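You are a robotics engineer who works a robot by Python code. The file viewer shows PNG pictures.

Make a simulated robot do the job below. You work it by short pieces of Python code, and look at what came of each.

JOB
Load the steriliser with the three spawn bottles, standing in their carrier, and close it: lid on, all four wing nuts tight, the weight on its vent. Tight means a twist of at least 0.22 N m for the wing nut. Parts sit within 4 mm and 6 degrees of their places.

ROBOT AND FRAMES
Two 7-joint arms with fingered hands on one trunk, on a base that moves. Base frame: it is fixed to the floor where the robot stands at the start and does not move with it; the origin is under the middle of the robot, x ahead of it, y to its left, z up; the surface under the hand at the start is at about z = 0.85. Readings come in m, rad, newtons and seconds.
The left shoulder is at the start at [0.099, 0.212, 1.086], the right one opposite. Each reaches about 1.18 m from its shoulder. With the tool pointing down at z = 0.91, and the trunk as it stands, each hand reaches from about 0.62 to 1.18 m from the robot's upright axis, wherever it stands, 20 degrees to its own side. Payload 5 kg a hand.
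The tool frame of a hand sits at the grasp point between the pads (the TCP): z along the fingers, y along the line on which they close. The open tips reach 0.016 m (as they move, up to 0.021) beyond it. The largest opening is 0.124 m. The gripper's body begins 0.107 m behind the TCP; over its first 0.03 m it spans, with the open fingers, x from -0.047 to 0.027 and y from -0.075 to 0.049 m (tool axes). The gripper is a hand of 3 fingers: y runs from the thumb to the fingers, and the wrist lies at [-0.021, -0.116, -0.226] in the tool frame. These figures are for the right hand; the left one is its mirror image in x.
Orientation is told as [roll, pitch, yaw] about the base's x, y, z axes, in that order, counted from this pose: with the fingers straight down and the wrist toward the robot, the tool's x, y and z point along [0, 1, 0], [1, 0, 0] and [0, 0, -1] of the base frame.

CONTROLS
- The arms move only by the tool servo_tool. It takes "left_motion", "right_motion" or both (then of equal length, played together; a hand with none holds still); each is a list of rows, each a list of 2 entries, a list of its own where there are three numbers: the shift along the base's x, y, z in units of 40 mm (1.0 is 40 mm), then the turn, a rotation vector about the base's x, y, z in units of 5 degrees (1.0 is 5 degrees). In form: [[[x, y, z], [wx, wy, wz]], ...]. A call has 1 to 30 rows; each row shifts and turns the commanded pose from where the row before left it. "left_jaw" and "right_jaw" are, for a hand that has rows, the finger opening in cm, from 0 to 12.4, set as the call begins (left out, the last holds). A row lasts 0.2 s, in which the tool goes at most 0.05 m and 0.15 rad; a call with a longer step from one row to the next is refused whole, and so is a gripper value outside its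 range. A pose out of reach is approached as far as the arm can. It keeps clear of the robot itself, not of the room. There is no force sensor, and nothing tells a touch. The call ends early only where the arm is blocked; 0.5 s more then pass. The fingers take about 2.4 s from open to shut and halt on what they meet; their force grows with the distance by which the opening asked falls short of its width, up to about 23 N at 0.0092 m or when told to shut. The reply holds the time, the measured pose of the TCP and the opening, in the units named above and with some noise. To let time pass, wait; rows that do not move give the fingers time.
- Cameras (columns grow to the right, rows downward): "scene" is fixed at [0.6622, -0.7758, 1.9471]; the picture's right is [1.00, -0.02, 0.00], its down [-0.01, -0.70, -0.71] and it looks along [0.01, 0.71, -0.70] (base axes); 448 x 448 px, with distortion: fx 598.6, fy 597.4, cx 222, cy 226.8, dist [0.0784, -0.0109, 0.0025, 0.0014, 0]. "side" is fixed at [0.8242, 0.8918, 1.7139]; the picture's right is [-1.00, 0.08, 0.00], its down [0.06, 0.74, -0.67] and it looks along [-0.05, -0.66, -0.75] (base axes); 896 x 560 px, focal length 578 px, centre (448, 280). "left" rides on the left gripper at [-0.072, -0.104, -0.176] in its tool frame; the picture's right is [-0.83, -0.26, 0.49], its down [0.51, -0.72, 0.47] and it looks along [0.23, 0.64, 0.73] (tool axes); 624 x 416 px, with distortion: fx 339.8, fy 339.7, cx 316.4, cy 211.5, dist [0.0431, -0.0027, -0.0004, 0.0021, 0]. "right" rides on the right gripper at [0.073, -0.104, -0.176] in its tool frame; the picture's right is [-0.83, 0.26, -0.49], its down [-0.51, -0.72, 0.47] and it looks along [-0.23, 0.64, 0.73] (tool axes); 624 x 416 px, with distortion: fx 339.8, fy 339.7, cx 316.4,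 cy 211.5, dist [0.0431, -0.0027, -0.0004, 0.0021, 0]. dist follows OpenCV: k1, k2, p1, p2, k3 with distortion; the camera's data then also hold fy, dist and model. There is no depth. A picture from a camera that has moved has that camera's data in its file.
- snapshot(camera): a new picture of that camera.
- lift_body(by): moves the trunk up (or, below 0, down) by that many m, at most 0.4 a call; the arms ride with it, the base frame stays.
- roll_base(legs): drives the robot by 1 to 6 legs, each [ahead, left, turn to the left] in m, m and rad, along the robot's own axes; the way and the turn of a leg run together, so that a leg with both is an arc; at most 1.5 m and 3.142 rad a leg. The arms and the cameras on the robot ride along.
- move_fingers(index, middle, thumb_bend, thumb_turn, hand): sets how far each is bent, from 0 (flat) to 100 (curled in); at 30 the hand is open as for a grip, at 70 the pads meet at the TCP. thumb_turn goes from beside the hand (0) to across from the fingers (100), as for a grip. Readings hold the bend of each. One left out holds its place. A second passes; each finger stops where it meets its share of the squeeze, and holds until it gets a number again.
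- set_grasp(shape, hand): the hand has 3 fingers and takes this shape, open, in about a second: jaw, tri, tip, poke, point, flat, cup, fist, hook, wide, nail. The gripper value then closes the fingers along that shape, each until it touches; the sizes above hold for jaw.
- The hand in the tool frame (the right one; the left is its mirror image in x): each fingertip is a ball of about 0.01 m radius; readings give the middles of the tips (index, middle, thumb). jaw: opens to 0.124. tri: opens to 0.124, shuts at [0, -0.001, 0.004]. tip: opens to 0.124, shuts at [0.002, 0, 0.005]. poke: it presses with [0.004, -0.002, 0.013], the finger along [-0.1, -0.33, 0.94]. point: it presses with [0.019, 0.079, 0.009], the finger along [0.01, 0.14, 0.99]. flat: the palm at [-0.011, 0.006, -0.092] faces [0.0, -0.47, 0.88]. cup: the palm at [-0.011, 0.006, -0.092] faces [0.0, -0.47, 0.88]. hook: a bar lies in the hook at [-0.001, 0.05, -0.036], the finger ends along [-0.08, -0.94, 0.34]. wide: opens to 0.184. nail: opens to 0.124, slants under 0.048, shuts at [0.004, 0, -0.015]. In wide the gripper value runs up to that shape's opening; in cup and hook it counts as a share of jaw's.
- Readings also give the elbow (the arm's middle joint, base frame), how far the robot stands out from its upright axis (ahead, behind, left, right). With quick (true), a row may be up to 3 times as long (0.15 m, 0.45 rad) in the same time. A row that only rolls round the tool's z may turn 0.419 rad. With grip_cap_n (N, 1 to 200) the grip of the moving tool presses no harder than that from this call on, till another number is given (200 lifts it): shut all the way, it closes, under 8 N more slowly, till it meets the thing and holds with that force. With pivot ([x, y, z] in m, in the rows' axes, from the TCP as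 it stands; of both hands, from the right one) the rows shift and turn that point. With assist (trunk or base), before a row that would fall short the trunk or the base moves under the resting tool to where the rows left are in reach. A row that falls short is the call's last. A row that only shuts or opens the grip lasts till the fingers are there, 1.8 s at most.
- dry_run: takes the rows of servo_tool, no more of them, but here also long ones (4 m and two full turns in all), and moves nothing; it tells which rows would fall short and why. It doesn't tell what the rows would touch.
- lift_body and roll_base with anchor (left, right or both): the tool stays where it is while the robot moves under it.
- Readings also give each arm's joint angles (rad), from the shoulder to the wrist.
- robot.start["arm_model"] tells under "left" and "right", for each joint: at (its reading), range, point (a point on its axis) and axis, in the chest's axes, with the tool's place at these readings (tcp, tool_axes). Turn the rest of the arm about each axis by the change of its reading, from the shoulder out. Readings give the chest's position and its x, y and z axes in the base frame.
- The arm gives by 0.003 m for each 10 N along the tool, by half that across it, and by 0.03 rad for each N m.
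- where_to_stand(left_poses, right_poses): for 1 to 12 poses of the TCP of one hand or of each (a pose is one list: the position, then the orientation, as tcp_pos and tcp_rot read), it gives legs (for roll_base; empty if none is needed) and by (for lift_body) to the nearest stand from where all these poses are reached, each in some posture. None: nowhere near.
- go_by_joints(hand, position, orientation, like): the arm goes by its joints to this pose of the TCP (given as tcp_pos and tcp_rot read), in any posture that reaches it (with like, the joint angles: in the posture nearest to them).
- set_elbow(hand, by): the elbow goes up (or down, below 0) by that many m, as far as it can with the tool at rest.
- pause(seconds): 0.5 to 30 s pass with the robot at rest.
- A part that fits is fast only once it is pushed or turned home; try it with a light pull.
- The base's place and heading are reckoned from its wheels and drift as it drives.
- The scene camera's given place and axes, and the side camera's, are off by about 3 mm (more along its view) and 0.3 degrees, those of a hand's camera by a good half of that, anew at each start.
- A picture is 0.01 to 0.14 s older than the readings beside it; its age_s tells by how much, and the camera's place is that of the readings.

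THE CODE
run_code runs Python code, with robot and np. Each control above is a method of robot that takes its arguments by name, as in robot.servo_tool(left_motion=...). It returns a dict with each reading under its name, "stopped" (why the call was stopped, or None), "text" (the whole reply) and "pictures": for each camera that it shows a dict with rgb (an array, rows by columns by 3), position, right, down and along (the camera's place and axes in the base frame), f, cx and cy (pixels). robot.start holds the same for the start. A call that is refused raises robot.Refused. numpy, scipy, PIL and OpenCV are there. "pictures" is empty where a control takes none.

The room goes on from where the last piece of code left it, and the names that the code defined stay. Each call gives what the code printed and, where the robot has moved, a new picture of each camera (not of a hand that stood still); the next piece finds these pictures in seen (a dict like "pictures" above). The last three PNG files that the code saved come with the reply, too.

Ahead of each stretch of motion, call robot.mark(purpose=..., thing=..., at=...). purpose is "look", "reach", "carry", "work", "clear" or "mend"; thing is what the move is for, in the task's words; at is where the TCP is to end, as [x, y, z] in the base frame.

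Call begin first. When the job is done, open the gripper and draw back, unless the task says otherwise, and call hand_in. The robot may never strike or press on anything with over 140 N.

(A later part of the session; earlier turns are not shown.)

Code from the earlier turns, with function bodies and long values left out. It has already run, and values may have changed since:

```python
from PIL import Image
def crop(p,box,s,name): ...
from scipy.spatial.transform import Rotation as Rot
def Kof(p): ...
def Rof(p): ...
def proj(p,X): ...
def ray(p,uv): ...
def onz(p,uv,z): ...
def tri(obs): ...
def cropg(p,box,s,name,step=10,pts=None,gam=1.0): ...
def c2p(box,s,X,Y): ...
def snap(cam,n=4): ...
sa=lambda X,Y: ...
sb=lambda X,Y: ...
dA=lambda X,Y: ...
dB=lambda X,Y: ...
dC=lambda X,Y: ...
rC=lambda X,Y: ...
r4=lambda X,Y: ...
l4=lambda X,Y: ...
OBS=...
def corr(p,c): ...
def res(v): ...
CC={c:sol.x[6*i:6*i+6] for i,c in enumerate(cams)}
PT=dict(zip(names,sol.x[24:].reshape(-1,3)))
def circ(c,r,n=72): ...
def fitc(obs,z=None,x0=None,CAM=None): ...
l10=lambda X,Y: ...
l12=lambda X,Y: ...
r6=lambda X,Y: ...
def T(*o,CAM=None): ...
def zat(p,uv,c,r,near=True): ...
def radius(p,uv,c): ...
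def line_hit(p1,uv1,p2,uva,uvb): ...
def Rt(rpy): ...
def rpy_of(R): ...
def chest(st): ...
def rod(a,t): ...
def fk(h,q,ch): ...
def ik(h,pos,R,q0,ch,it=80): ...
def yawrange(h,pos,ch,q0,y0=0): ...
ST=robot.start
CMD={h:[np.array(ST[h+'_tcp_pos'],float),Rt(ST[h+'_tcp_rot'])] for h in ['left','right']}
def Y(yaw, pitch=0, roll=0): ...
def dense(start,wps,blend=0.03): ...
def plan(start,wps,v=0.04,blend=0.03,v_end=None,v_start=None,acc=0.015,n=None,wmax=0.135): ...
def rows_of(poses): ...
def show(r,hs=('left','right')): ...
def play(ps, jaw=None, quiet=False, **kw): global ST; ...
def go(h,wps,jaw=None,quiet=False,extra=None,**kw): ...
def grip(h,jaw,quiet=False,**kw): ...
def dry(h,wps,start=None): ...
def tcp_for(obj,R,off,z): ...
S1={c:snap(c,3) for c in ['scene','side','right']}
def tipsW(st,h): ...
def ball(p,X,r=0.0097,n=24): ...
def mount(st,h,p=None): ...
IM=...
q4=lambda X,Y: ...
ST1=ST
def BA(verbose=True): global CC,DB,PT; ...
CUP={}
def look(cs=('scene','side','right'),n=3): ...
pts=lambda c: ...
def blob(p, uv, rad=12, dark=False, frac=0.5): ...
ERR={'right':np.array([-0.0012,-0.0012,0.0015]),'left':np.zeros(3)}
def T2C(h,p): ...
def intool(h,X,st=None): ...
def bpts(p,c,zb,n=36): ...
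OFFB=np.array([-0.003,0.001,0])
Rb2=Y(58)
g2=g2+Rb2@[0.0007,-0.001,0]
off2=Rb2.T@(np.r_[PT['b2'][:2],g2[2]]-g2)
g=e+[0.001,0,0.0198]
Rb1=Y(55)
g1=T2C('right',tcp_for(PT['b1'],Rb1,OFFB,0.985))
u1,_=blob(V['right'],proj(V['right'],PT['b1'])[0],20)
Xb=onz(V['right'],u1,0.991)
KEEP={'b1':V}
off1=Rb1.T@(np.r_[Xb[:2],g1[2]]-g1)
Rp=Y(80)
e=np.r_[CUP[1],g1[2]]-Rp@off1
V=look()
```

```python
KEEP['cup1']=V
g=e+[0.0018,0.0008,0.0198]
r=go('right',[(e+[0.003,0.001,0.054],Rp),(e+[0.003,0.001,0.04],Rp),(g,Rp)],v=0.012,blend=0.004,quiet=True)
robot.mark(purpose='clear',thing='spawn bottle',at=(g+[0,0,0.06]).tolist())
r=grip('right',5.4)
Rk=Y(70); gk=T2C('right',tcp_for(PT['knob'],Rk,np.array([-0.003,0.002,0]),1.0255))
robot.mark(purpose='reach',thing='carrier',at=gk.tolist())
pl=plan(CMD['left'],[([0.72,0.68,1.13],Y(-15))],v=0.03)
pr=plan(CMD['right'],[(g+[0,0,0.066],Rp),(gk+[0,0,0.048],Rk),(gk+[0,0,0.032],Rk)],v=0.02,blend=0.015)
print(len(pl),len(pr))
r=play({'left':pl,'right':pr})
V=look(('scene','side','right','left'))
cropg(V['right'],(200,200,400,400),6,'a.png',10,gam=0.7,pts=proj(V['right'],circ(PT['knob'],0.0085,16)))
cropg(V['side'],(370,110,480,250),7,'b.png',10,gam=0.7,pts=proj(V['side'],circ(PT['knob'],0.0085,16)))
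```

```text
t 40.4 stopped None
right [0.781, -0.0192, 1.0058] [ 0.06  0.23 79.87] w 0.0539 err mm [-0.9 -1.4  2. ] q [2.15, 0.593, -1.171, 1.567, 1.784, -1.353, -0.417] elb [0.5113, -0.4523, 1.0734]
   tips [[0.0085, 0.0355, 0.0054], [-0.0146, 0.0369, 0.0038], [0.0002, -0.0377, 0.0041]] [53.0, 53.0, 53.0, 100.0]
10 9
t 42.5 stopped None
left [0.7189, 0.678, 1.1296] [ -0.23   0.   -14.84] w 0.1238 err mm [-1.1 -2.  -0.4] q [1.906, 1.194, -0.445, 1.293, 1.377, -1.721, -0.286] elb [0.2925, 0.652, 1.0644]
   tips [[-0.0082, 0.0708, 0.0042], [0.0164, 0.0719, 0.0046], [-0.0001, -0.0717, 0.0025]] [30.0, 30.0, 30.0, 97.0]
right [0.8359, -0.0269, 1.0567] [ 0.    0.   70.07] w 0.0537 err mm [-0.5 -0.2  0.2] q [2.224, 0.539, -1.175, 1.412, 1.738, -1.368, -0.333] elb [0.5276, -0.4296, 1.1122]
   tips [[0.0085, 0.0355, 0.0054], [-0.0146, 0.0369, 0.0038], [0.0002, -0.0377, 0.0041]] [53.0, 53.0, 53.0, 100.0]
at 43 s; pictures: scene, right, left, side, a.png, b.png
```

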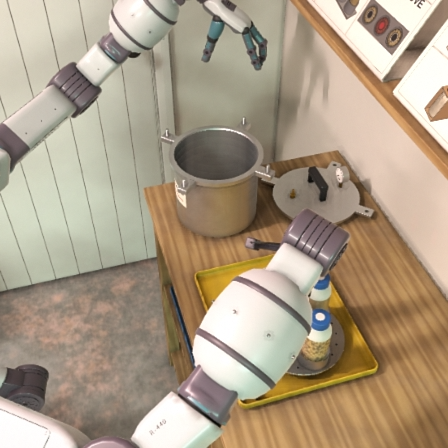

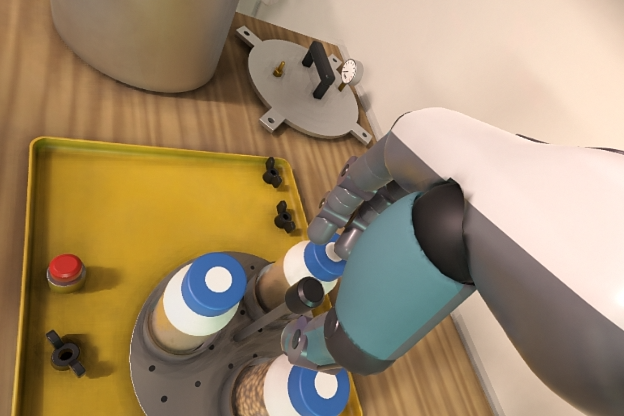

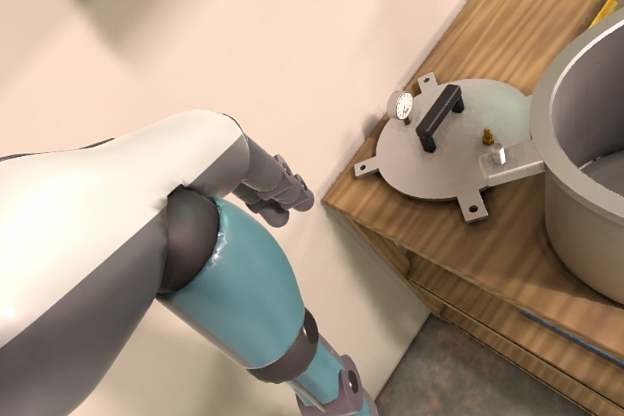

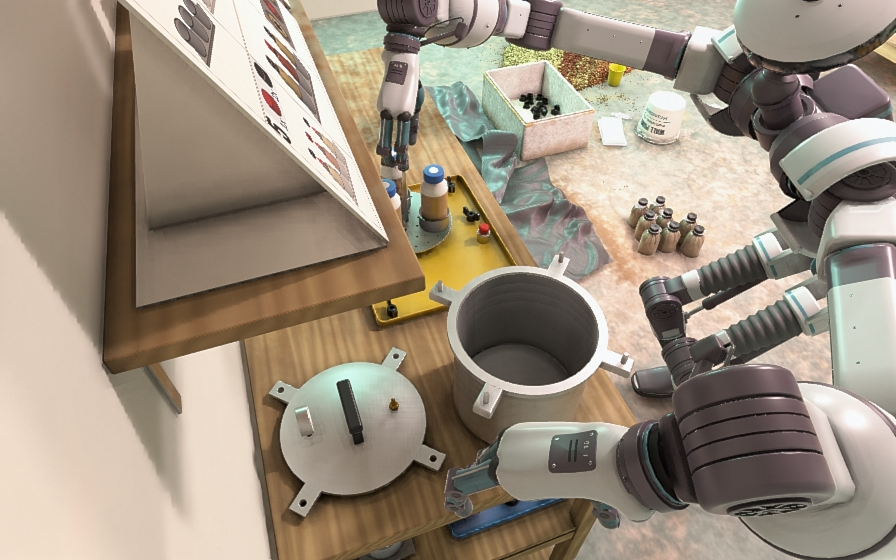

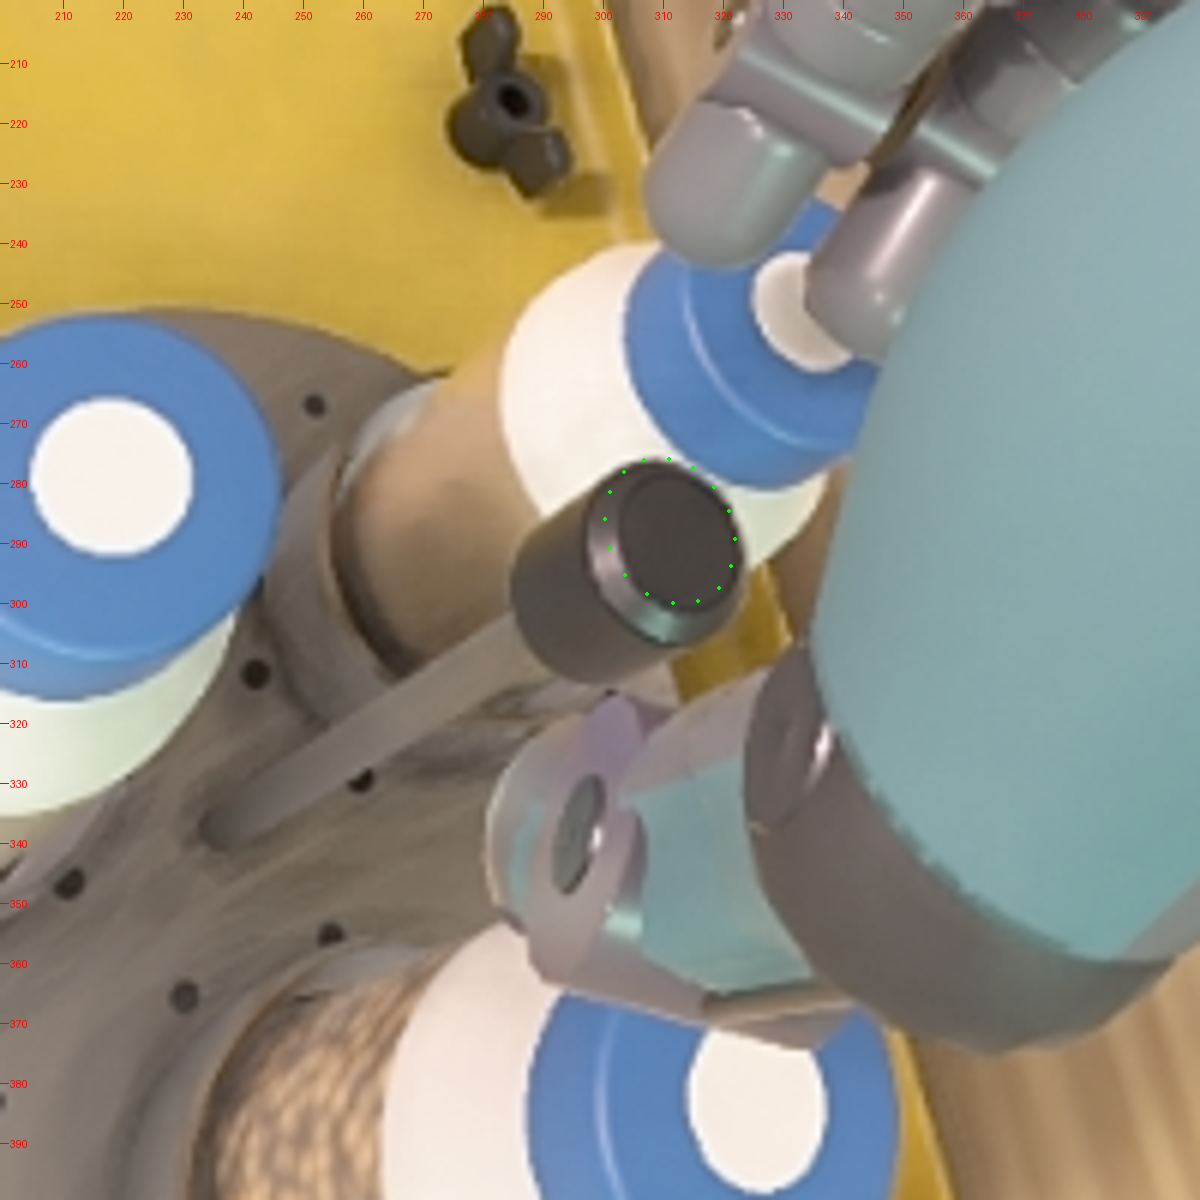

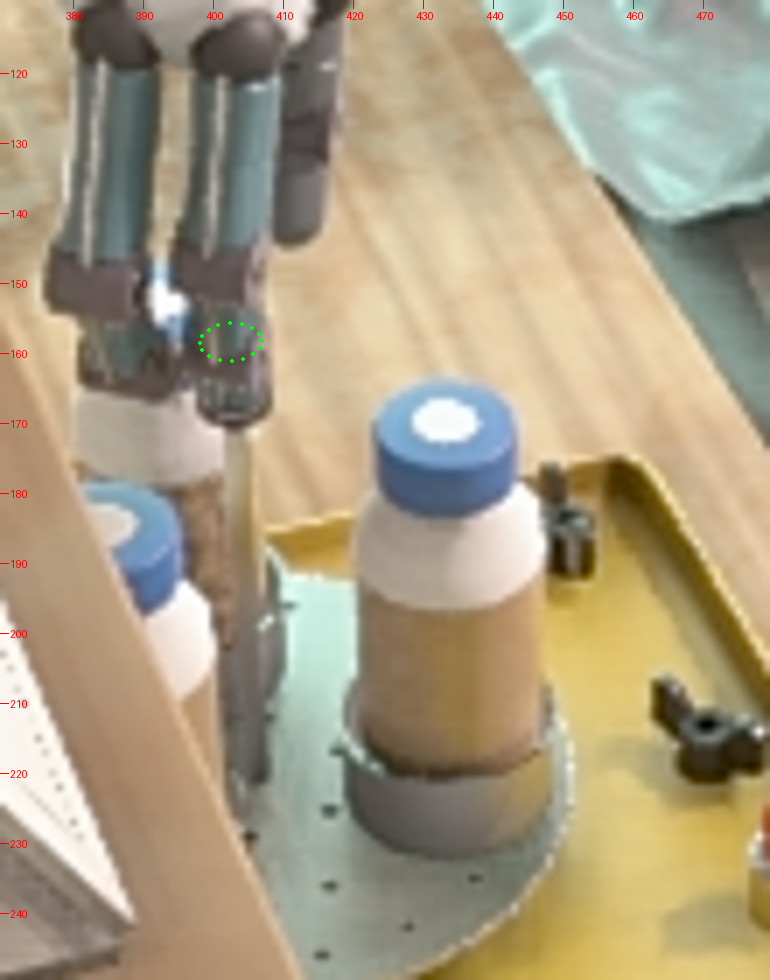

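```python
S2={c:snap(c,6) for c in ['scene','side','left','right']}
V2={c:corr(S2[c],CC[c]) for c in S2}
def tiles(items,name,half=14,s=14,gam=0.8,cols=3):
    ims=[];boxes=[]
    for it in items:
        p,X=it[0],it[1]
        uv=proj(p,X)[0] if len(X)==3 else np.array(X); x0,y0=int(round(uv[0]))-half,int(round(uv[1]))-half
        box=(x0,y0,x0+2*half,y0+2*half); boxes.append(box)
        ims.append(cropg(p,box,s,'tmp.jpg',5 if half<25 else 10,gam=gam,pts=it[2] if len(it)>2 else None))
    W=2*half*s; rows=(len(ims)+cols-1)//cols
    out=Image.new('RGB',(W*cols,W*rows))
    for i,im in enumerate(ims): out.paste(im,((i%cols)*W,(i//cols)*W))
    out.save(name); return boxes
SG={'A':[0.792,0.317],'B':[0.745,0.5124],'C':[0.5485,0.4655],'D':[0.5955,0.27]}
def studpts(p,c): return np.r_[proj(p,circ([*c,1.0634],0.0035,12)),proj(p,circ([*c,1.043],0.0035,12))]
bx1=tiles([(V2['side'],[*SG[k],1.053],studpts(V2['side'],SG[k])) for k in 'ABCD'],'a.png',14,20,1.3,2)
bx2=tiles([(V2['scene'],[*SG[k],1.053],studpts(V2['scene'],SG[k])) for k in 'ABCD'],'b.png',12,20,1.0,2)
bx3=tiles([(V2['left'],[*SG['B'],1.053],studpts(V2['left'],SG['B'])),(KEEP['b1']['right'],[*SG['A'],1.053],studpts(KEEP['b1']['right'],SG['A'])),(KEEP['b1']['right'],[*SG['D'],1.043],studpts(KEEP['b1']['right'],SG['D'])),(V2['left'],PT['vent']),(V2['left'],[0.8165,0.504,0.8654]),(V2['right'],PT['wt'])],'c.png',22,10,1.0,3)
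print(bx1,bx2,bx3)
```

```text
[(426, 272, 454, 300), (472, 384, 500, 412), (611, 344, 639, 372), (547, 243, 575, 271)] [(255, 156, 279, 180), (231, 108, 255, 132), (154, 120, 178, 144), (171, 171, 195, 195)] [(477, 132, 521, 176), (362, 13, 406, 57), (156, -13, 200, 31), (465, 107, 509, 151), (451, 187, 495, 231), (43, 240, 87, 284)]
at 43 s; pictures: a.png, b.png, c.png
```

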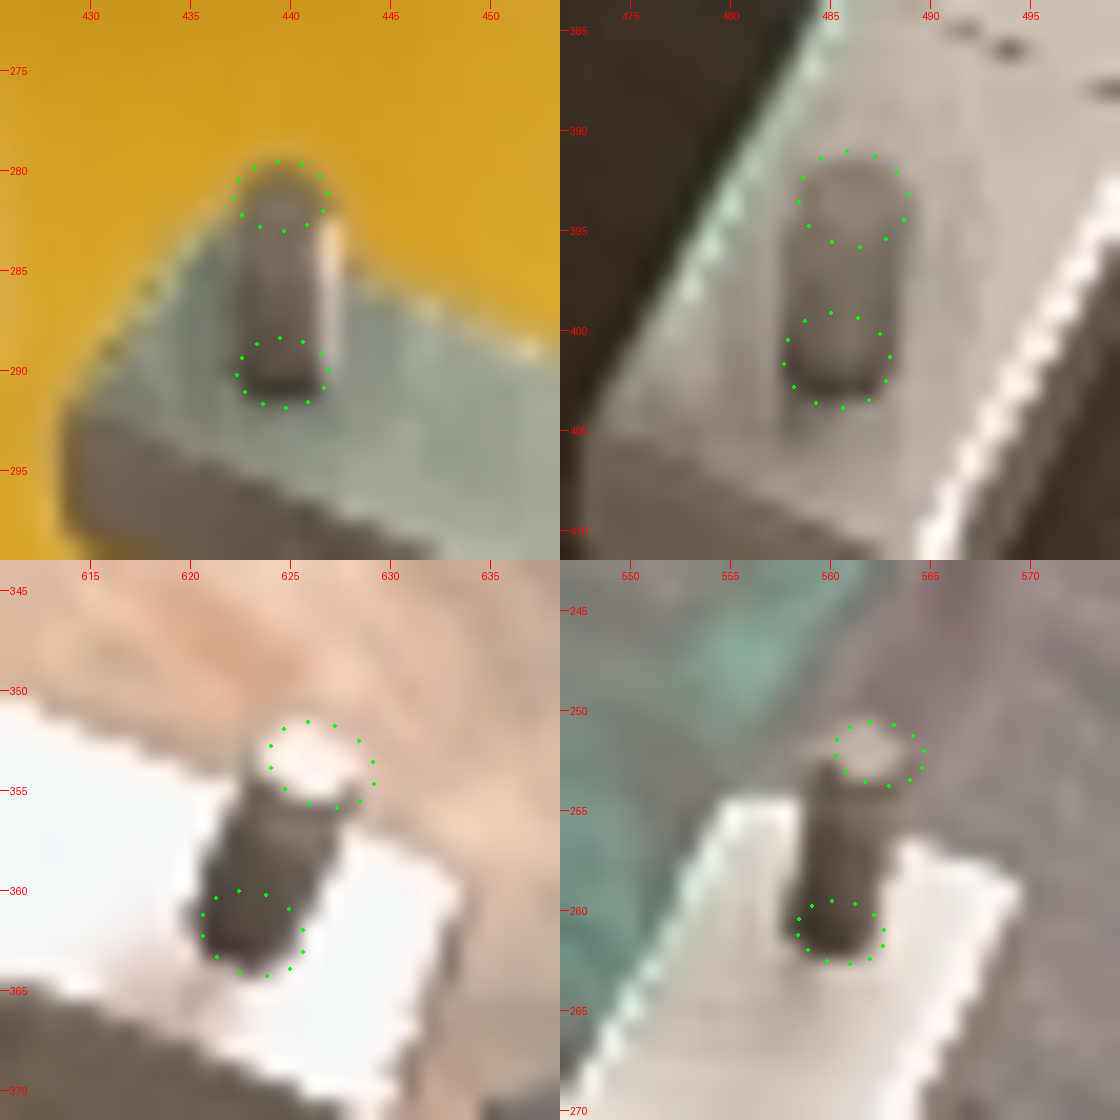

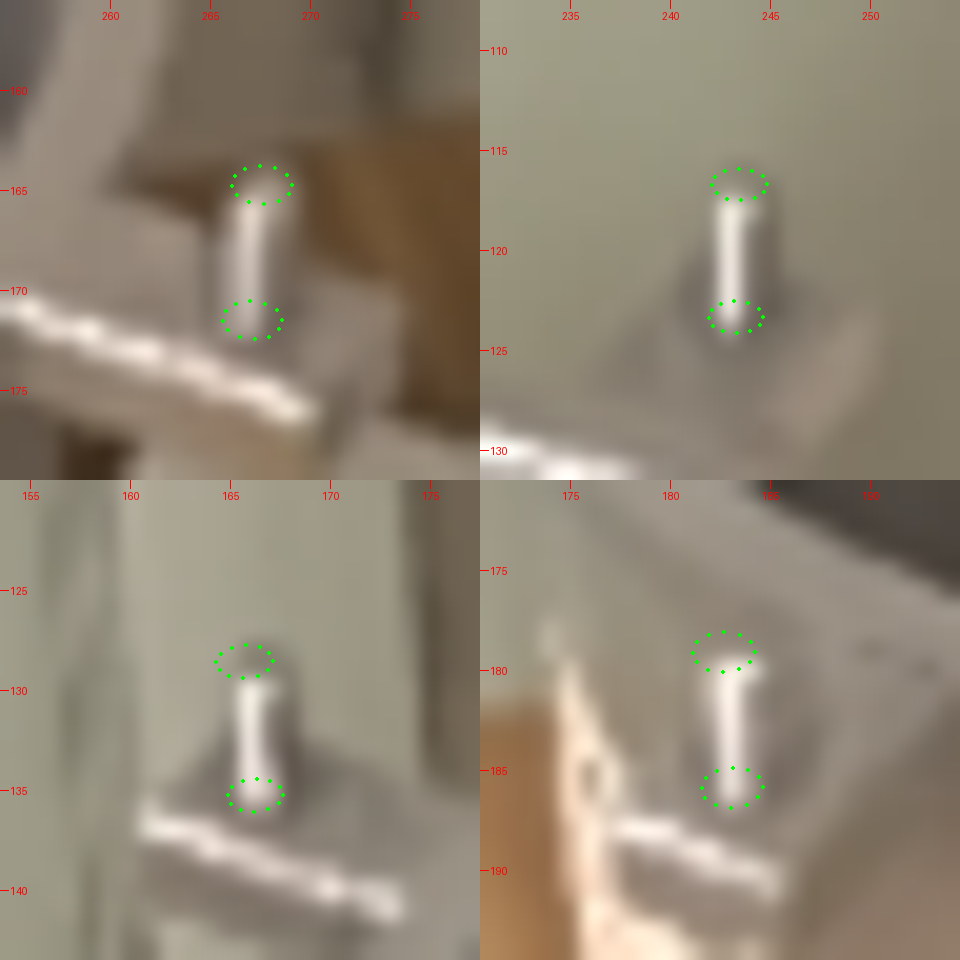

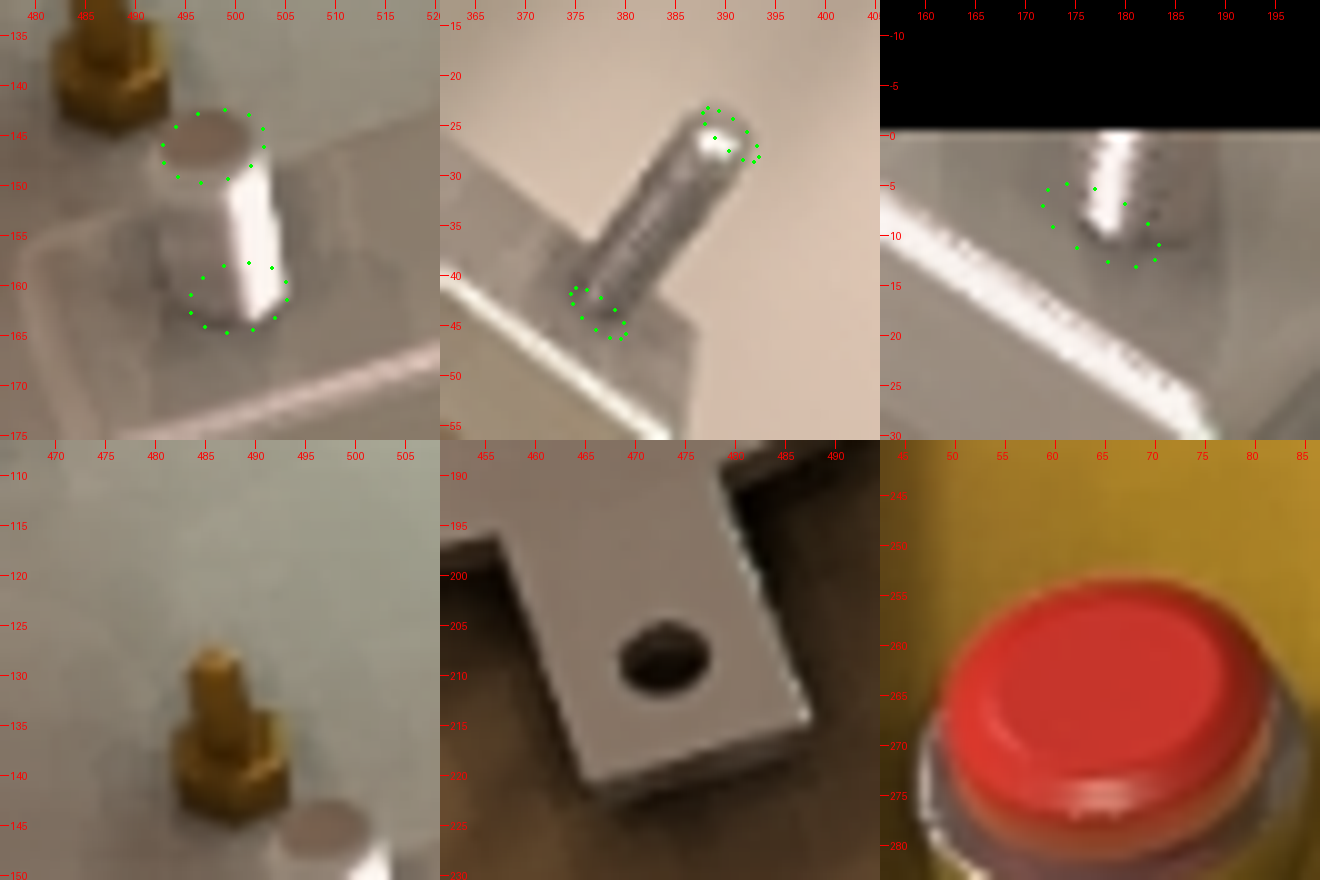

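```python
def uncorr(p,c):
    q=dict(p); R=Rot.from_rotvec(c[3:]).as_matrix().T@Rof(p); q['position']=p['position']-R.T@c[:3]; q['right'],q['down'],q['along']=R; return q
IM['rb1']=('right',uncorr(KEEP['b1']['right'],CC['right'])); IM['l2']=('left',S2['left']); IM['r2']=('right',S2['right'])
KEEPRAW={k:{c:uncorr(p,CC[c]) for c,p in v.items()} for k,v in KEEP.items()}
sd={'A':((281,203),(282,368)),'B':((292,198),(277,360)),'C':((312,202),(246,372)),'D':((308,189),(273,370))}
sc={'A':((266,185),(255,318)),'B':((262,185),(258,317)),'C':((257,182),(262,315)),'D':((255,175),(261,308))}
for i,k in enumerate('ABCD'):
    for j,n in enumerate(['top','base']):
        key=f'st{k}_{n}'; o=[x for x in OBS.get(key,[]) if x[0] not in('side','scene')]
        OBS[key]=o+[('side',c2p(bx1[i],20,*sd[k][j])),('scene',c2p(bx2[i],20,*sc[k][j]))]
OBS['stB_top'].append(('l2',c2p(bx3[0],10,207,142))); OBS['stB_base'].append(('l2',c2p(bx3[0],10,228,294)))
OBS['stA_top'].append(('rb1',c2p(bx3[1],10,288,130))); OBS['stA_base'].append(('rb1',c2p(bx3[1],10,158,311)))
OBS['vent'].append(('l2',c2p(bx3[3],10,214,221)))
OBS['h4']=[dC(1038,770),('l2',c2p(bx3[4],10,224,219))]
OBS['wt'].append(('r2',c2p(bx3[5],10,226,236)))
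C2=V2
for k in ['h2','h3']:
    u,rr=blob(V2['left'],proj(V2['left'],PT[k])[0],6,dark=True); print(k,u,proj(V2['left'],PT[k]),rr); OBS[k].append(('l2',tuple(u)))
for k in ['h1','nA','nC','nD']:
    u,rr=blob(V2['right'],proj(V2['right'],PT[k])[0],5,dark=True,frac=0.6); print(k,u,proj(V2['right'],PT[k]),rr)
GROUPS=[['b1','b2','b3'],['nA','nB','nC','nD'],['h1','h2','h3','h4'],[f'st{k}_top' for k in 'ABCD'],[f'st{k}_base' for k in 'ABCD'],['ch%d'%i for i in range(1,11)]]
old=dict(PT); CB=BA()
for k in OBS:
    if not k.startswith('ch'): print(k,PT[k],np.round((PT[k]-old.get(k,PT[k]))*1000,1),np.round(np.concatenate([proj(CB[c],PT[k])[0]-uv for c,uv in OBS[k]]),1))
def sqfit(P):
    P=np.array(P)[:,:2]; c=P.mean(0); a=np.arctan2(*(P-c).T[::-1]); r=np.hypot(*(P-c).T)
    return c,r,np.degrees(a),np.degrees(np.angle(np.exp(4j*a).mean())/4)
print(sqfit([(PT[f'st{k}_top']+PT[f'st{k}_base'])/2 for k in 'ABCD'])); print(sqfit([PT[k] for k in ['h2','h3','h4','h1']]))
```

```text
h2 [426.2368  79.7486] [[426.2269  79.4777]] 2.2626276765719324
h3 [362.506  167.0932] [[362.6859 167.2085]] 2.4193728793364193
h1 [270.3238 120.0603] [[270.8081 119.4728]] 2.5161140591285367
nA [ 66.3636 354.1561] [[ 66.4215 350.7369]] 3.861024864325645
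nC [272.6619 171.9851] [[273.1336 171.2021]] 2.2251937260415153
nD [285.092  216.3731] [[285.3589 215.459 ]] 2.333802868765049
{'scene': array([-0.0002, -0.0024,  0.0029,  0.0014, -0.0027, -0.003 ]), 'side': array([-0.0011, -0.0008,  0.0019,  0.0023, -0.0008,  0.0041]), 'left': array([ 0.    , -0.0003,  0.0008,  0.0002, -0.0001, -0.0009]), 'right': array([-0.001 ,  0.0013, -0.0036,  0.0008,  0.0018,  0.0005])} {'left': array([-0.0002, -0.0004, -0.0001]), 'right': array([ 0.0015, -0.0009, -0.    ])} {'left': array([-0.0001, -0.0001,  0.0001,  0.0001,  0.0002, -0.0002]), 'right': array([ 0.0001,  0.    , -0.0001,  0.0001, -0.0003,  0.0004]), 'r1': array([-0.0001,  0.    ,  0.    ,  0.    ,  0.0005, -0.    ]), 'rb1': array([ 0.    ,  0.0001,  0.    ,  0.0003, -0.0001, -0.0001]), 'l2': array([ 0.0001,  0.0001, -0.0001, -0.0001, -0.0002,  0.0001]), 'r2': array([-0.    , -0.0001, -0.    , -0.0003,  0.0001, -0.0002])} 19.20953972018403
right r1 [-0.6  0.8] | right r1 [-0.4  0.1] | left left [-0.1  0.3] | left left [-0.1  0.2] | right side [-0.4 -0.8] | right side [0.1 0.3] | right side [ 0.1 -0.3] | left side [ 0.  -0.6] | left side [-0.6  0.2] | right scene [ 0.2 -0.8] | right scene [-0.3 -0. ] | 
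b1 [0.6729 0.0898 0.9909] [ 0.3 -0.2 -0.1] [-0.1  0.1 -0.   0.   0.  -0. ]
b2 [0.7422 0.1049 0.9909] [ 0.3 -0.3 -0.1] [ 0.2  0.1  0.  -0.1 -0.1  0. ]
b3 [0.8135 0.1429 0.9908] [ 0.3 -0.3 -0.1] [-0.1 -0.1 -0.1  0.1 -0.1  0.1  0.1 -0.1]
knob [ 0.8414 -0.0274  1.036 ] [ 0.3 -0.4 -0.1] [-0.  -0.2  0.1  0.3  0.2  0. ]
wt [0.6827 0.0193 0.8934] [ 0.5 -0.2 -0.9] [-0.1  0.3  0.1 -0.1 -0.  -0.1]
nA [ 0.7024 -0.0462  0.8698] [ 0.2 -0.3 -0.2] [ 0.1 -0.4 -0.  -0.2  0.1  0.1]
nB [ 0.738 -0.15   0.87 ] [ 0.2 -0.3 -0.2] [ 0.3 -0.   0.2  0.3  0.1  0.1]
nC [0.8769 0.2034 0.8699] [ 0.5 -0.2 -0.2] [ 0.2 -0.2 -0.2  0.   0.3 -0.2 -0.2 -0. ]
nD [0.8971 0.1341 0.8701] [ 0.4 -0.3 -0.2] [-0.1  0.2  0.1  0.1 -0.1  0.2  0.  -0. ]
h1 [0.8714 0.3098 0.8653] [ 0.4 -0.2  0.1] [ 0.1 -0.2 -0.1 -0.2 -0.1 -0.   0.1  0. ]
h2 [1.0642 0.3639 0.8654] [ 0.3 -0.4  0.1] [ 0.1  0.1  0.1 -0.   0.1  0.2 -0.3 -0.2]
h3 [1.0104 0.5573 0.8655] [ 0.5 -0.4  0.1] [ 0.1  0.2  0.   0.   0.1  0.1 -0.1  0.1]
vent [0.8753 0.4148 0.9   ] [ 0.6 -0.   0.2] [ 0.2 -0.  -0.1 -0.1 -0.2  0.2  0.2  0. ]
stA_top [0.7925 0.3173 1.0634] [0.3 0.2 0.1] [-0.   0.1 -0.  -0.1 -0.1 -0.1  0.1  0. ]
stA_base [0.7921 0.3166 1.0432] [ 0.3 -0.   0.5] [-0.1 -0.2  0.2  0.  -0.2  0.1 -0.   0. ]
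stB_top [0.7455 0.5121 1.0634] [ 0.5 -0.1  0.1] [-0.1 -0.   0.   0.   0.   0.1  0.   0. ]
stB_base [0.7454 0.5125 1.0433] [ 0.6 -0.2  0.4] [ 0.  -0.3  0.1  0.1 -0.  -0.1  0.1  0.2]
tabc [1.035  0.6469 0.8485] [ 0.3 -0.6  0.7] [-0.1  0.1 -0.1 -0.1]
stC_top [0.5498 0.4652 1.0634] [0. 0. 0.] [-0.1  0.  -0.1  0. ]
stC_base [0.5495 0.4653 1.0432] [0. 0. 0.] [ 0. -0.  0. -0.]
stD_top [0.5968 0.2693 1.0634] [0. 0. 0.] [-0. -0. -0. -0.]
stD_base [0.5966 0.2697 1.0432] [0. 0. 0.] [-0.  -0.  -0.  -0.1]
h4 [0.8171 0.5034 0.8654] [-1.9 -0.2  2.3] [-0.   0.1  0.1 -0.1]
(array([0.671, 0.391]), array([0.1421, 0.1423, 0.1423, 0.1424]), array([ -31.4075,   58.4534,  148.5466, -121.4646]), np.float64(-31.468040350580946))
(array([0.9408, 0.4336]), array([0.1418, 0.1419, 0.142 , 0.1419]), array([ -29.4543,   60.6304,  150.5704, -119.2849]), np.float64(-29.384594876500557))
at 43 s; pictures: none, as the robot has not moved
```

```python
POT=np.array([0.671,0.391]); POTA=-31.47; LID=np.array([0.9408,0.4336]); LIDA=-29.38
def camtool(p,h):
    # tool pose from the (raw) hand-camera pose
    m,Rm=MOUNT[h]; R=Rof(p).T@Rm; return p['position']-R@m,R
MOUNT={}
for h in ['left','right']:
    ms=[mount(robot.start,h),mount(ST,h,S2[h])]+([mount(ST1,h,S1[h])] if h=='right' else [])
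    print(h,[m[0] for m in ms])
    U,_,Vt=np.linalg.svd(np.mean([m[1] for m in ms],0)); MOUNT[h]=(np.mean([m[0] for m in ms],0),U@Vt)
Xk=onz(corr(S2['right'],CC['right']),c2p((200,200),6,672,540),1.036); print(Xk,intool('right',Xk))
pc,Rc=camtool(S2['right'],'right'); print(pc-CMD['right'][0])
robot.mark(purpose='reach',thing='carrier',at=gk.tolist())
r=go('right',[(gk,Rk)],v=0.015,jaw=3.8,quiet=True)
r=grip('right',0.95)
Va=look(('right',)); 
cropg(Va['right'],(240,220,380,360),7,'a.png',10,gam=0.6)
```

```text
left [array([-0.0731, -0.105 , -0.1743]), array([-0.0724, -0.1047, -0.1761])]
right [array([ 0.0719, -0.1033, -0.1757]), array([ 0.0716, -0.1052, -0.1759]), array([ 0.0717, -0.1029, -0.1754])]
[ 0.8416 -0.0281  1.036 ] [-0.0041  0.0012  0.0207]
[-0.0008 -0.0017  0.0004]
t 45.1 stopped None
right [0.8362, -0.0273, 1.0247] [ 0.    0.   70.07] w 0.016 err mm [-0.2 -0.6  0.2] q [2.192, 0.555, -1.194, 1.436, 1.726, -1.328, -0.339] elb [0.523, -0.4339, 1.0971]
   tips [[0.0081, 0.0145, 0.0042], [-0.0169, 0.0172, 0.0037], [0.0003, -0.0172, 0.0031]] [68.0, 66.0, 65.0, 100.0]
at 45 s; pictures: scene, right, side, a.png
```

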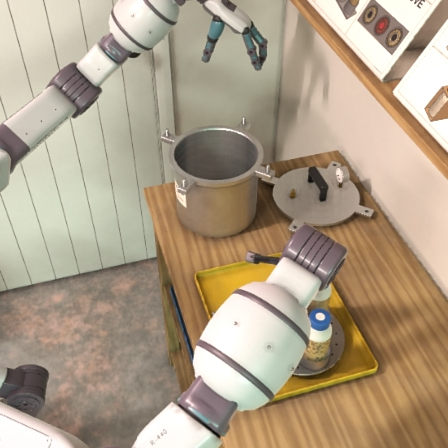

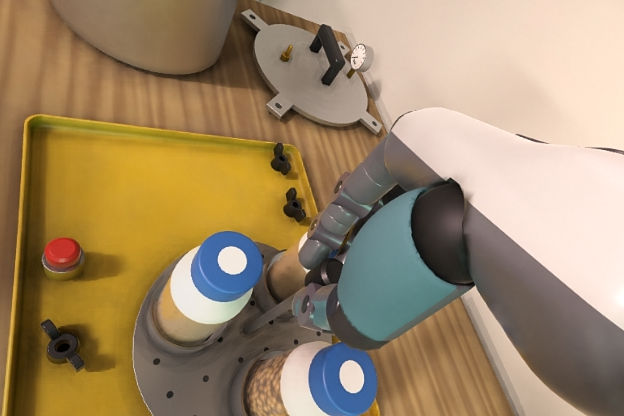

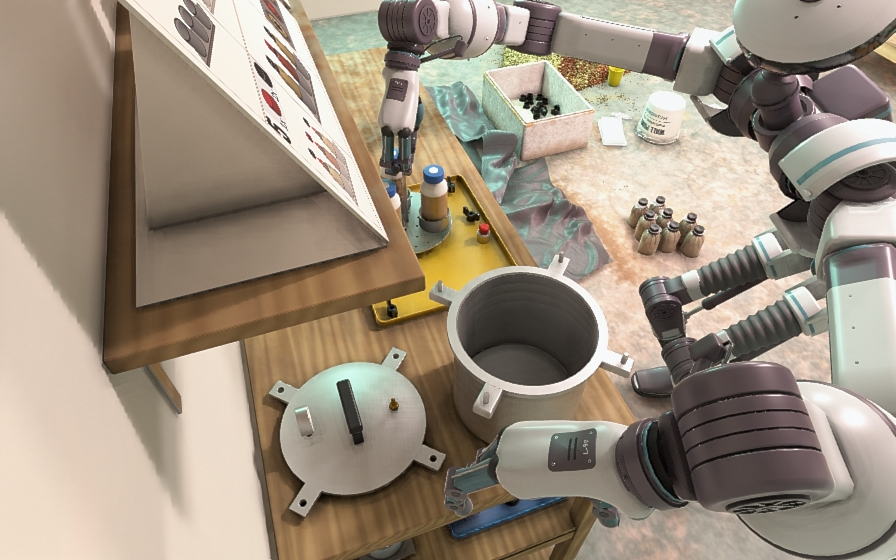

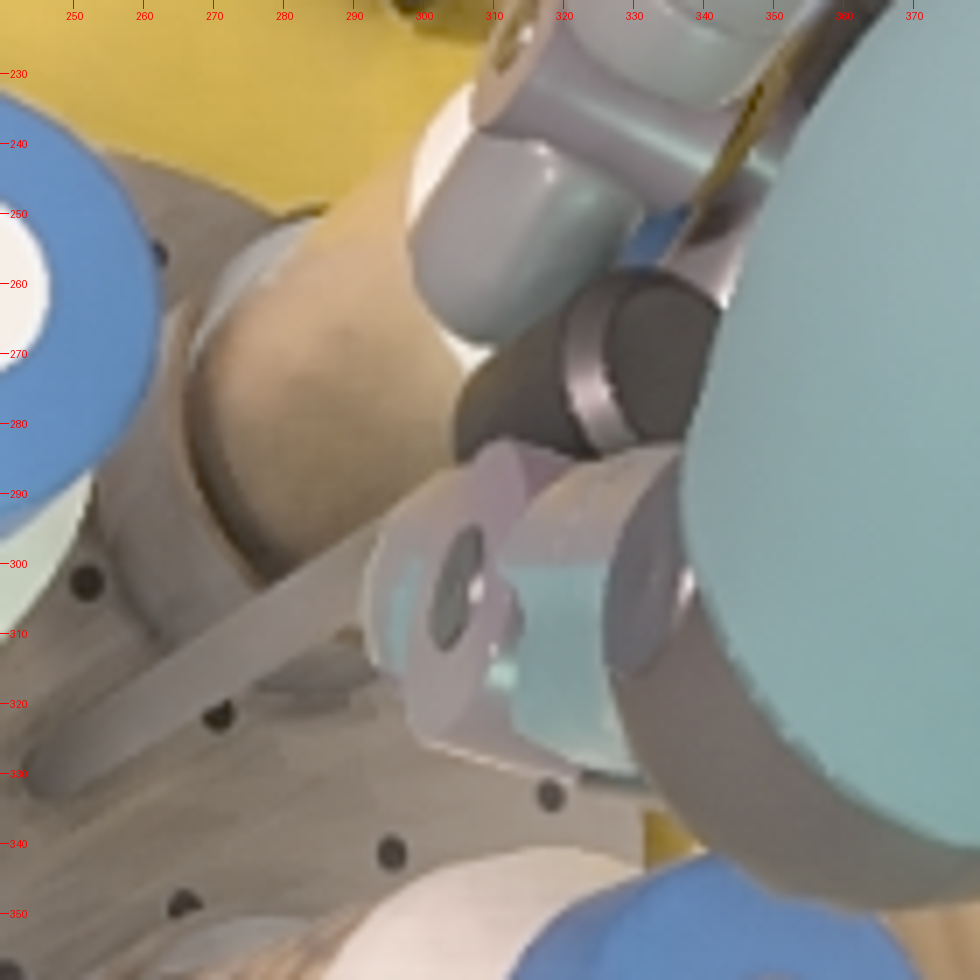

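```python
robot.mark(purpose='carry',thing='carrier',at=[0.671,0.391,1.027])
r=go('right',[(gk+[0,0,0.014],Rk)],v=0.008)
Vb=look(('right','side','scene')); Sb=snap('right',1)
print(camtool(Sb,'right')[0]-CMD['right'][0], Va['right']['position'],Vb['right']['position'])
import time; time.sleep(1.0)
Vc=look(('right',))
for Vx in (Va,Vb,Vc): print(blob(Vx['right'],(231,260),22),blob(Vx['right'],(352,376),22),blob(Vx['right'],(251.5,302.5),6,dark=True))
cropg(Vc['right'],(240,220,380,360),7,'a.png',10,gam=0.6)
```

```text
t 46.0 stopped None
right [0.8374, -0.0269, 1.0396] [ 0.11  0.   70.07] w 0.013 err mm [ 1.  -0.2  1.1] q [2.208, 0.546, -1.185, 1.422, 1.731, -1.347, -0.337] elb [0.5271, -0.4325, 1.1018]
   tips [[0.0078, 0.0088, 0.0027], [-0.0151, 0.0188, 0.0042], [0.0027, -0.0122, 0.0026]] [71.0, 64.0, 66.0, 100.0]
[ 0.0003 -0.0004  0.0004] [ 0.7311 -0.1043  1.2031] [ 0.732  -0.103   1.2164]
(array([231.8254, 259.9569]), np.float64(14.30300651828369)) (array([351.321 , 376.2512]), np.float64(14.214952836282185)) (array([252.0116, 302.7804]), np.float64(2.540593855086768))
(array([232.7682, 270.799 ]), np.float64(13.416236383414342)) (array([347.054 , 381.2453]), np.float64(13.62841951908738)) (array([254.4792, 303.6539]), np.float64(5.0471410556855))
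(array([232.7751, 270.8114]), np.float64(13.398100310308628)) (array([347.0554, 381.2406]), np.float64(13.617710326112343)) (array([254.4627, 303.7132]), np.float64(5.0155082444157495))
at 46 s; pictures: scene, right, side, a.png
```

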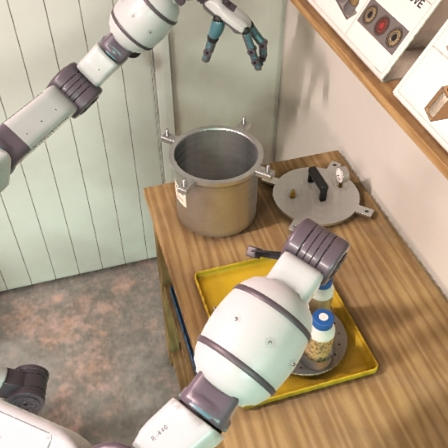

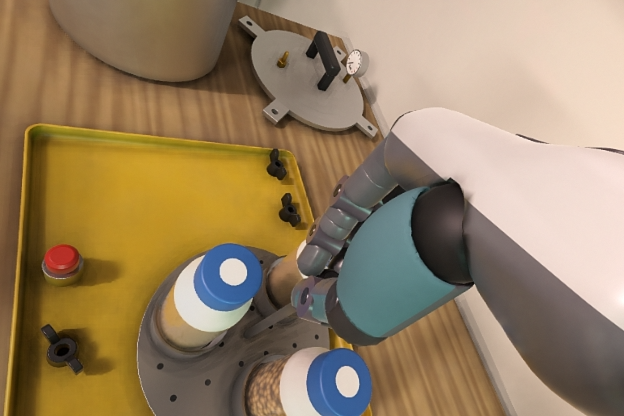

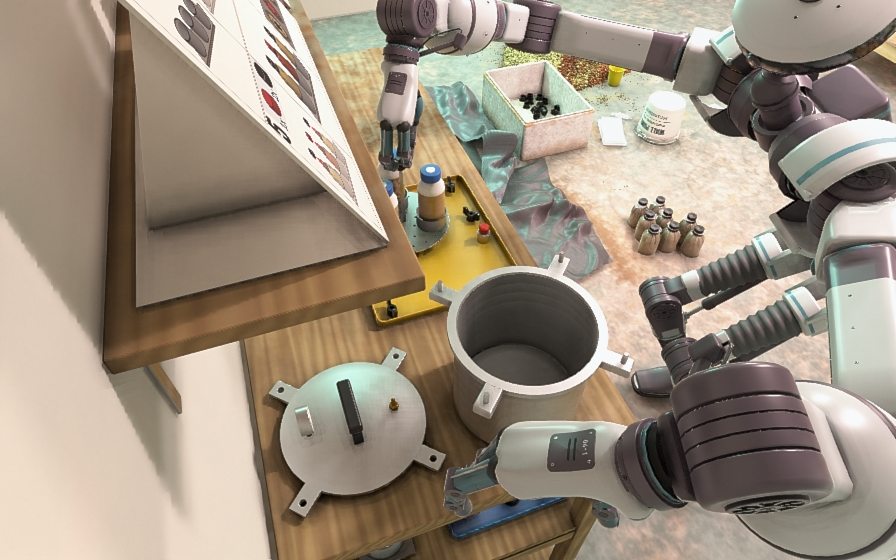

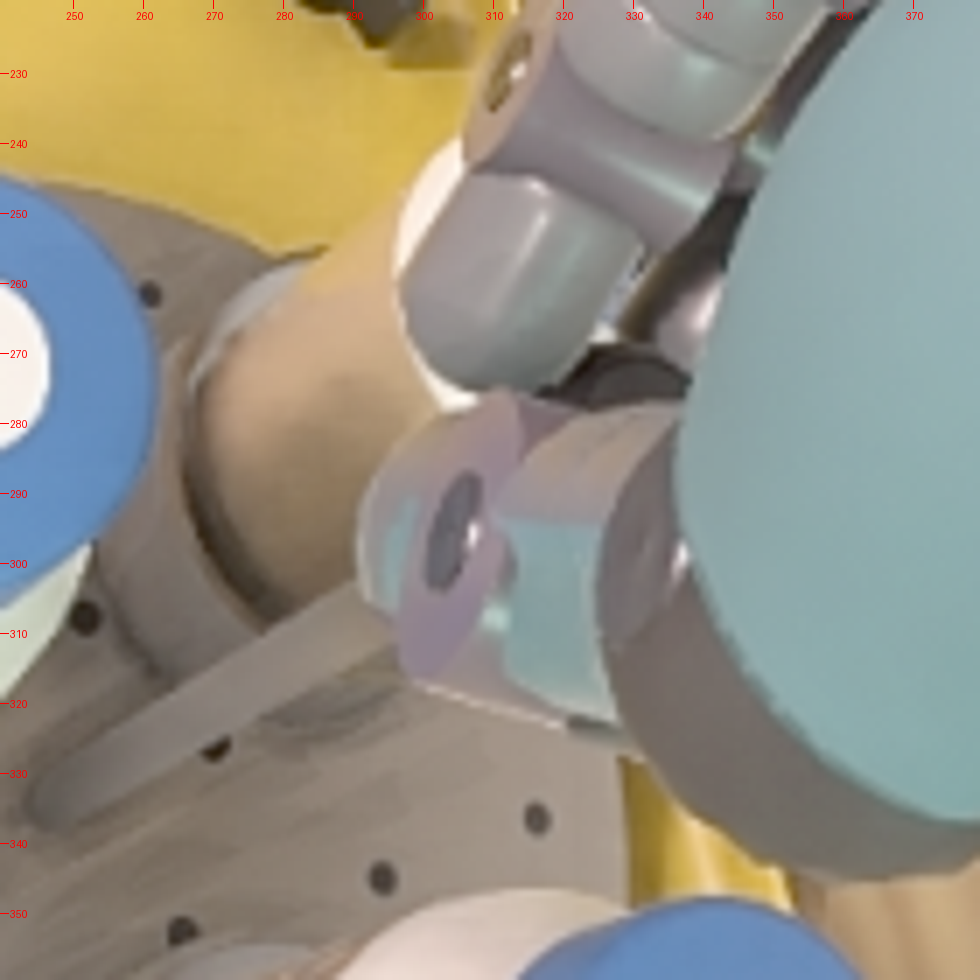

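```python
def caps(Vx,guess):
    out=[]
    for g_ in guess:
        o=[]
        for c,rad in (('right',22),('side',8),('scene',7)):
            if c not in Vx: continue
            uv=proj(Vx[c],g_)[0]
            px=Vx[c]['rgb'][int(uv[1]),int(uv[0])]
            if px.min()>150: o.append((Vx[c],blob(Vx[c],uv,rad)[0]))
        out.append((tri(o) if len(o)>1 else None,len(o)))
    return out
G=[[*CUP[k],1.0104] for k in (1,2)]
V2c={c:corr(S2[c],CC[c]) for c in ['right','side','scene']}
print(caps(V2c,G))
print(tri([(Vb['right'],(232.8,270.8)),(Vb['side'],blob(Vb['side'],(431,169),8)[0])]), tri([(Vb['right'],(347.05,381.25)),(Vb['scene'],blob(Vb['scene'],(323,317),7)[0])]))
for Vx,uv in ((Va,c2p((240,220),7,45,772)),(Vb,c2p((240,220),7,48,808))): print(onz(Vx['right'],uv,0.8754))
cropg(Vb['side'],(370,130,470,260),8,'a.png',10,gam=0.7)
cropg(V2c['side'],(370,130,470,260),8,'b.png',10,gam=0.7)
```

```text
[((array([ 0.7836, -0.0208,  1.0122]), array([ 0.5, -0.5, -0.2, -0.4, -1.4,  1.9])), 3), ((array([ 0.863 , -0.0833,  1.0134]), array([ 0.2, -0.1, -0.4,  0.4])), 2)]
(array([ 0.7886, -0.02  ,  1.0127]), array([0.1, 0. , 0.3, 0.1])) (array([ 0.8705, -0.0816,  1.0116]), array([ 0., -0., -0.,  0.]))
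[ 0.8412 -0.0273  0.8754]
[ 0.8467 -0.0281  0.8754]
at 46 s; pictures: a.png, b.png
```

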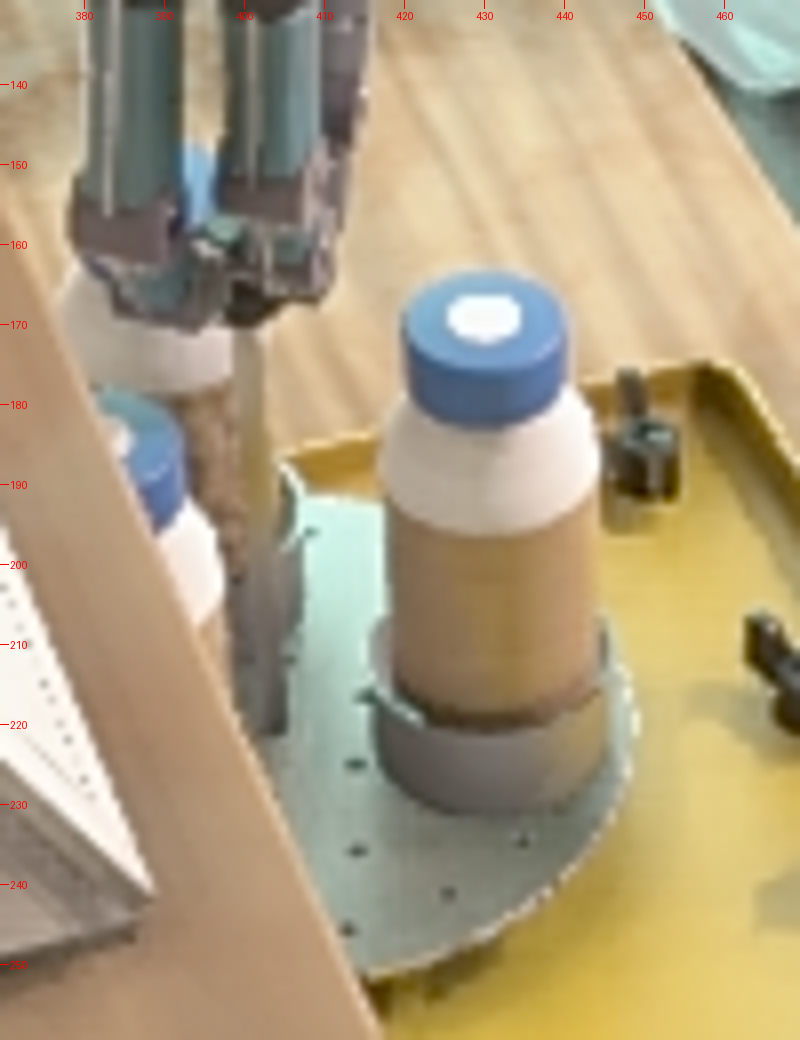

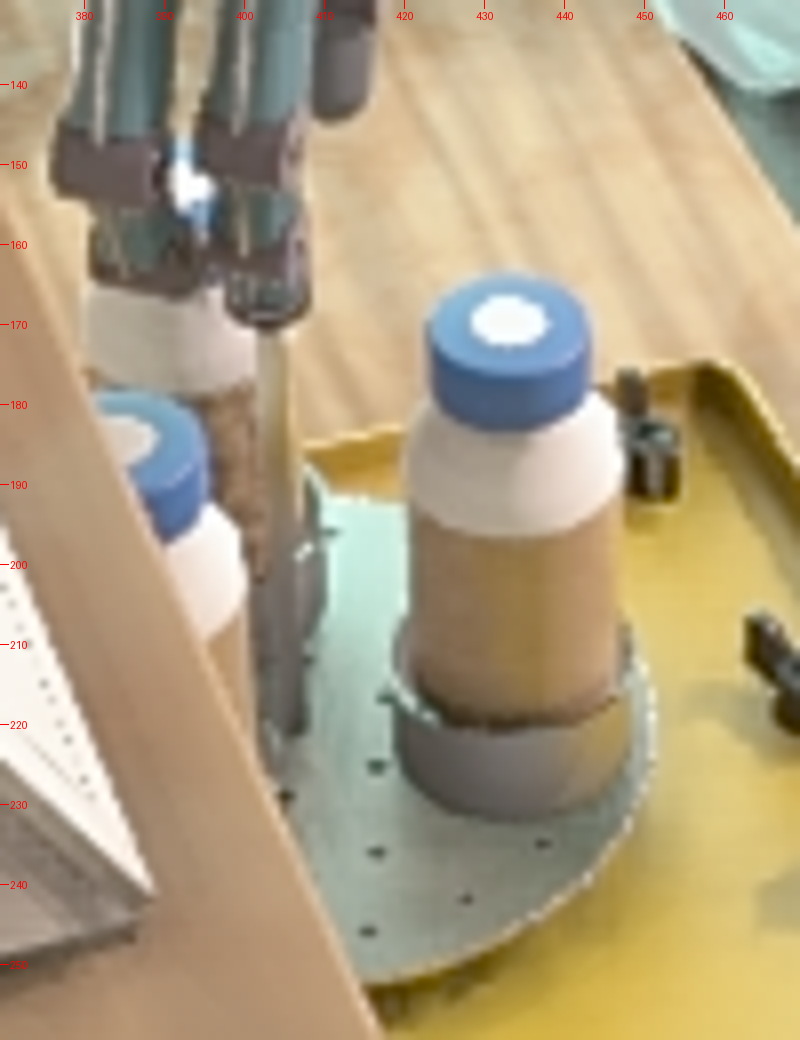

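```python
rodp=np.array([0.8467,-0.0278])
Rk2=Y(111); ERR['right']=np.array([0.0,-0.0007,0.0005])
gk2=T2C('right',tcp_for(rodp,Rk2,np.array([-0.003,-0.002,0]),1.007))
print(dry('right',[(gk2+[0,0,0.03],Rk2),(gk2,Rk2),(gk2+[0,0,0.1],Y(105)),([0.78,0.10,1.235],Y(85)),([0.671,0.391,1.235],Y(60)),([0.671,0.391,1.01],Y(60))]))
robot.mark(purpose='mend',thing='carrier',at=gk2.tolist())
r=grip('right',3.3)
r=go('right',[(gk2+[0,0,0.04],Rk2)],v=0.02)
V=look()
cropg(V['right'],(170,170,420,416),5,'a.png',10,gam=0.6,pts=proj(V['right'],circ([*rodp,1.036],0.0085,16)))
cropg(V['side'],(360,110,470,260),7,'b.png',10,gam=0.7,pts=proj(V['side'],circ([*rodp,1.036],0.0085,16)))
```

```text
every row is in reach
right fingertips at the last pose, as now bent (base frame): [[0.669, 0.402, 1.008], [0.694, 0.399, 1.006], [0.662, 0.381, 1.009]]
t 47.6 stopped None
right [0.8372, -0.0267, 1.0391] [ 0.    0.   70.07] w 0.0329 err mm [0.8 0.  0.6] q [2.206, 0.546, -1.183, 1.424, 1.73, -1.347, -0.337] elb [0.5271, -0.4325, 1.1018]
   tips [[0.0081, 0.0257, 0.0047], [-0.0143, 0.0266, 0.0055], [0.0003, -0.027, 0.0029]] [60.0, 59.0, 59.0, 100.0]
t 49.3 stopped None
right [0.842, -0.0261, 1.047] [ -0.06   0.17 111.1 ] w 0.0333 err mm [ 0.3 -0.7  0.5] q [2.215, 0.36, -1.122, 1.061, 1.969, -1.721, -1.103] elb [0.5598, -0.348, 1.1096]
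   tips [[0.0081, 0.0257, 0.0047], [-0.0143, 0.0266, 0.0055], [0.0003, -0.027, 0.0029]] [60.0, 59.0, 59.0, 100.0]
at 49 s; pictures: scene, right, side, a.png, b.png
```

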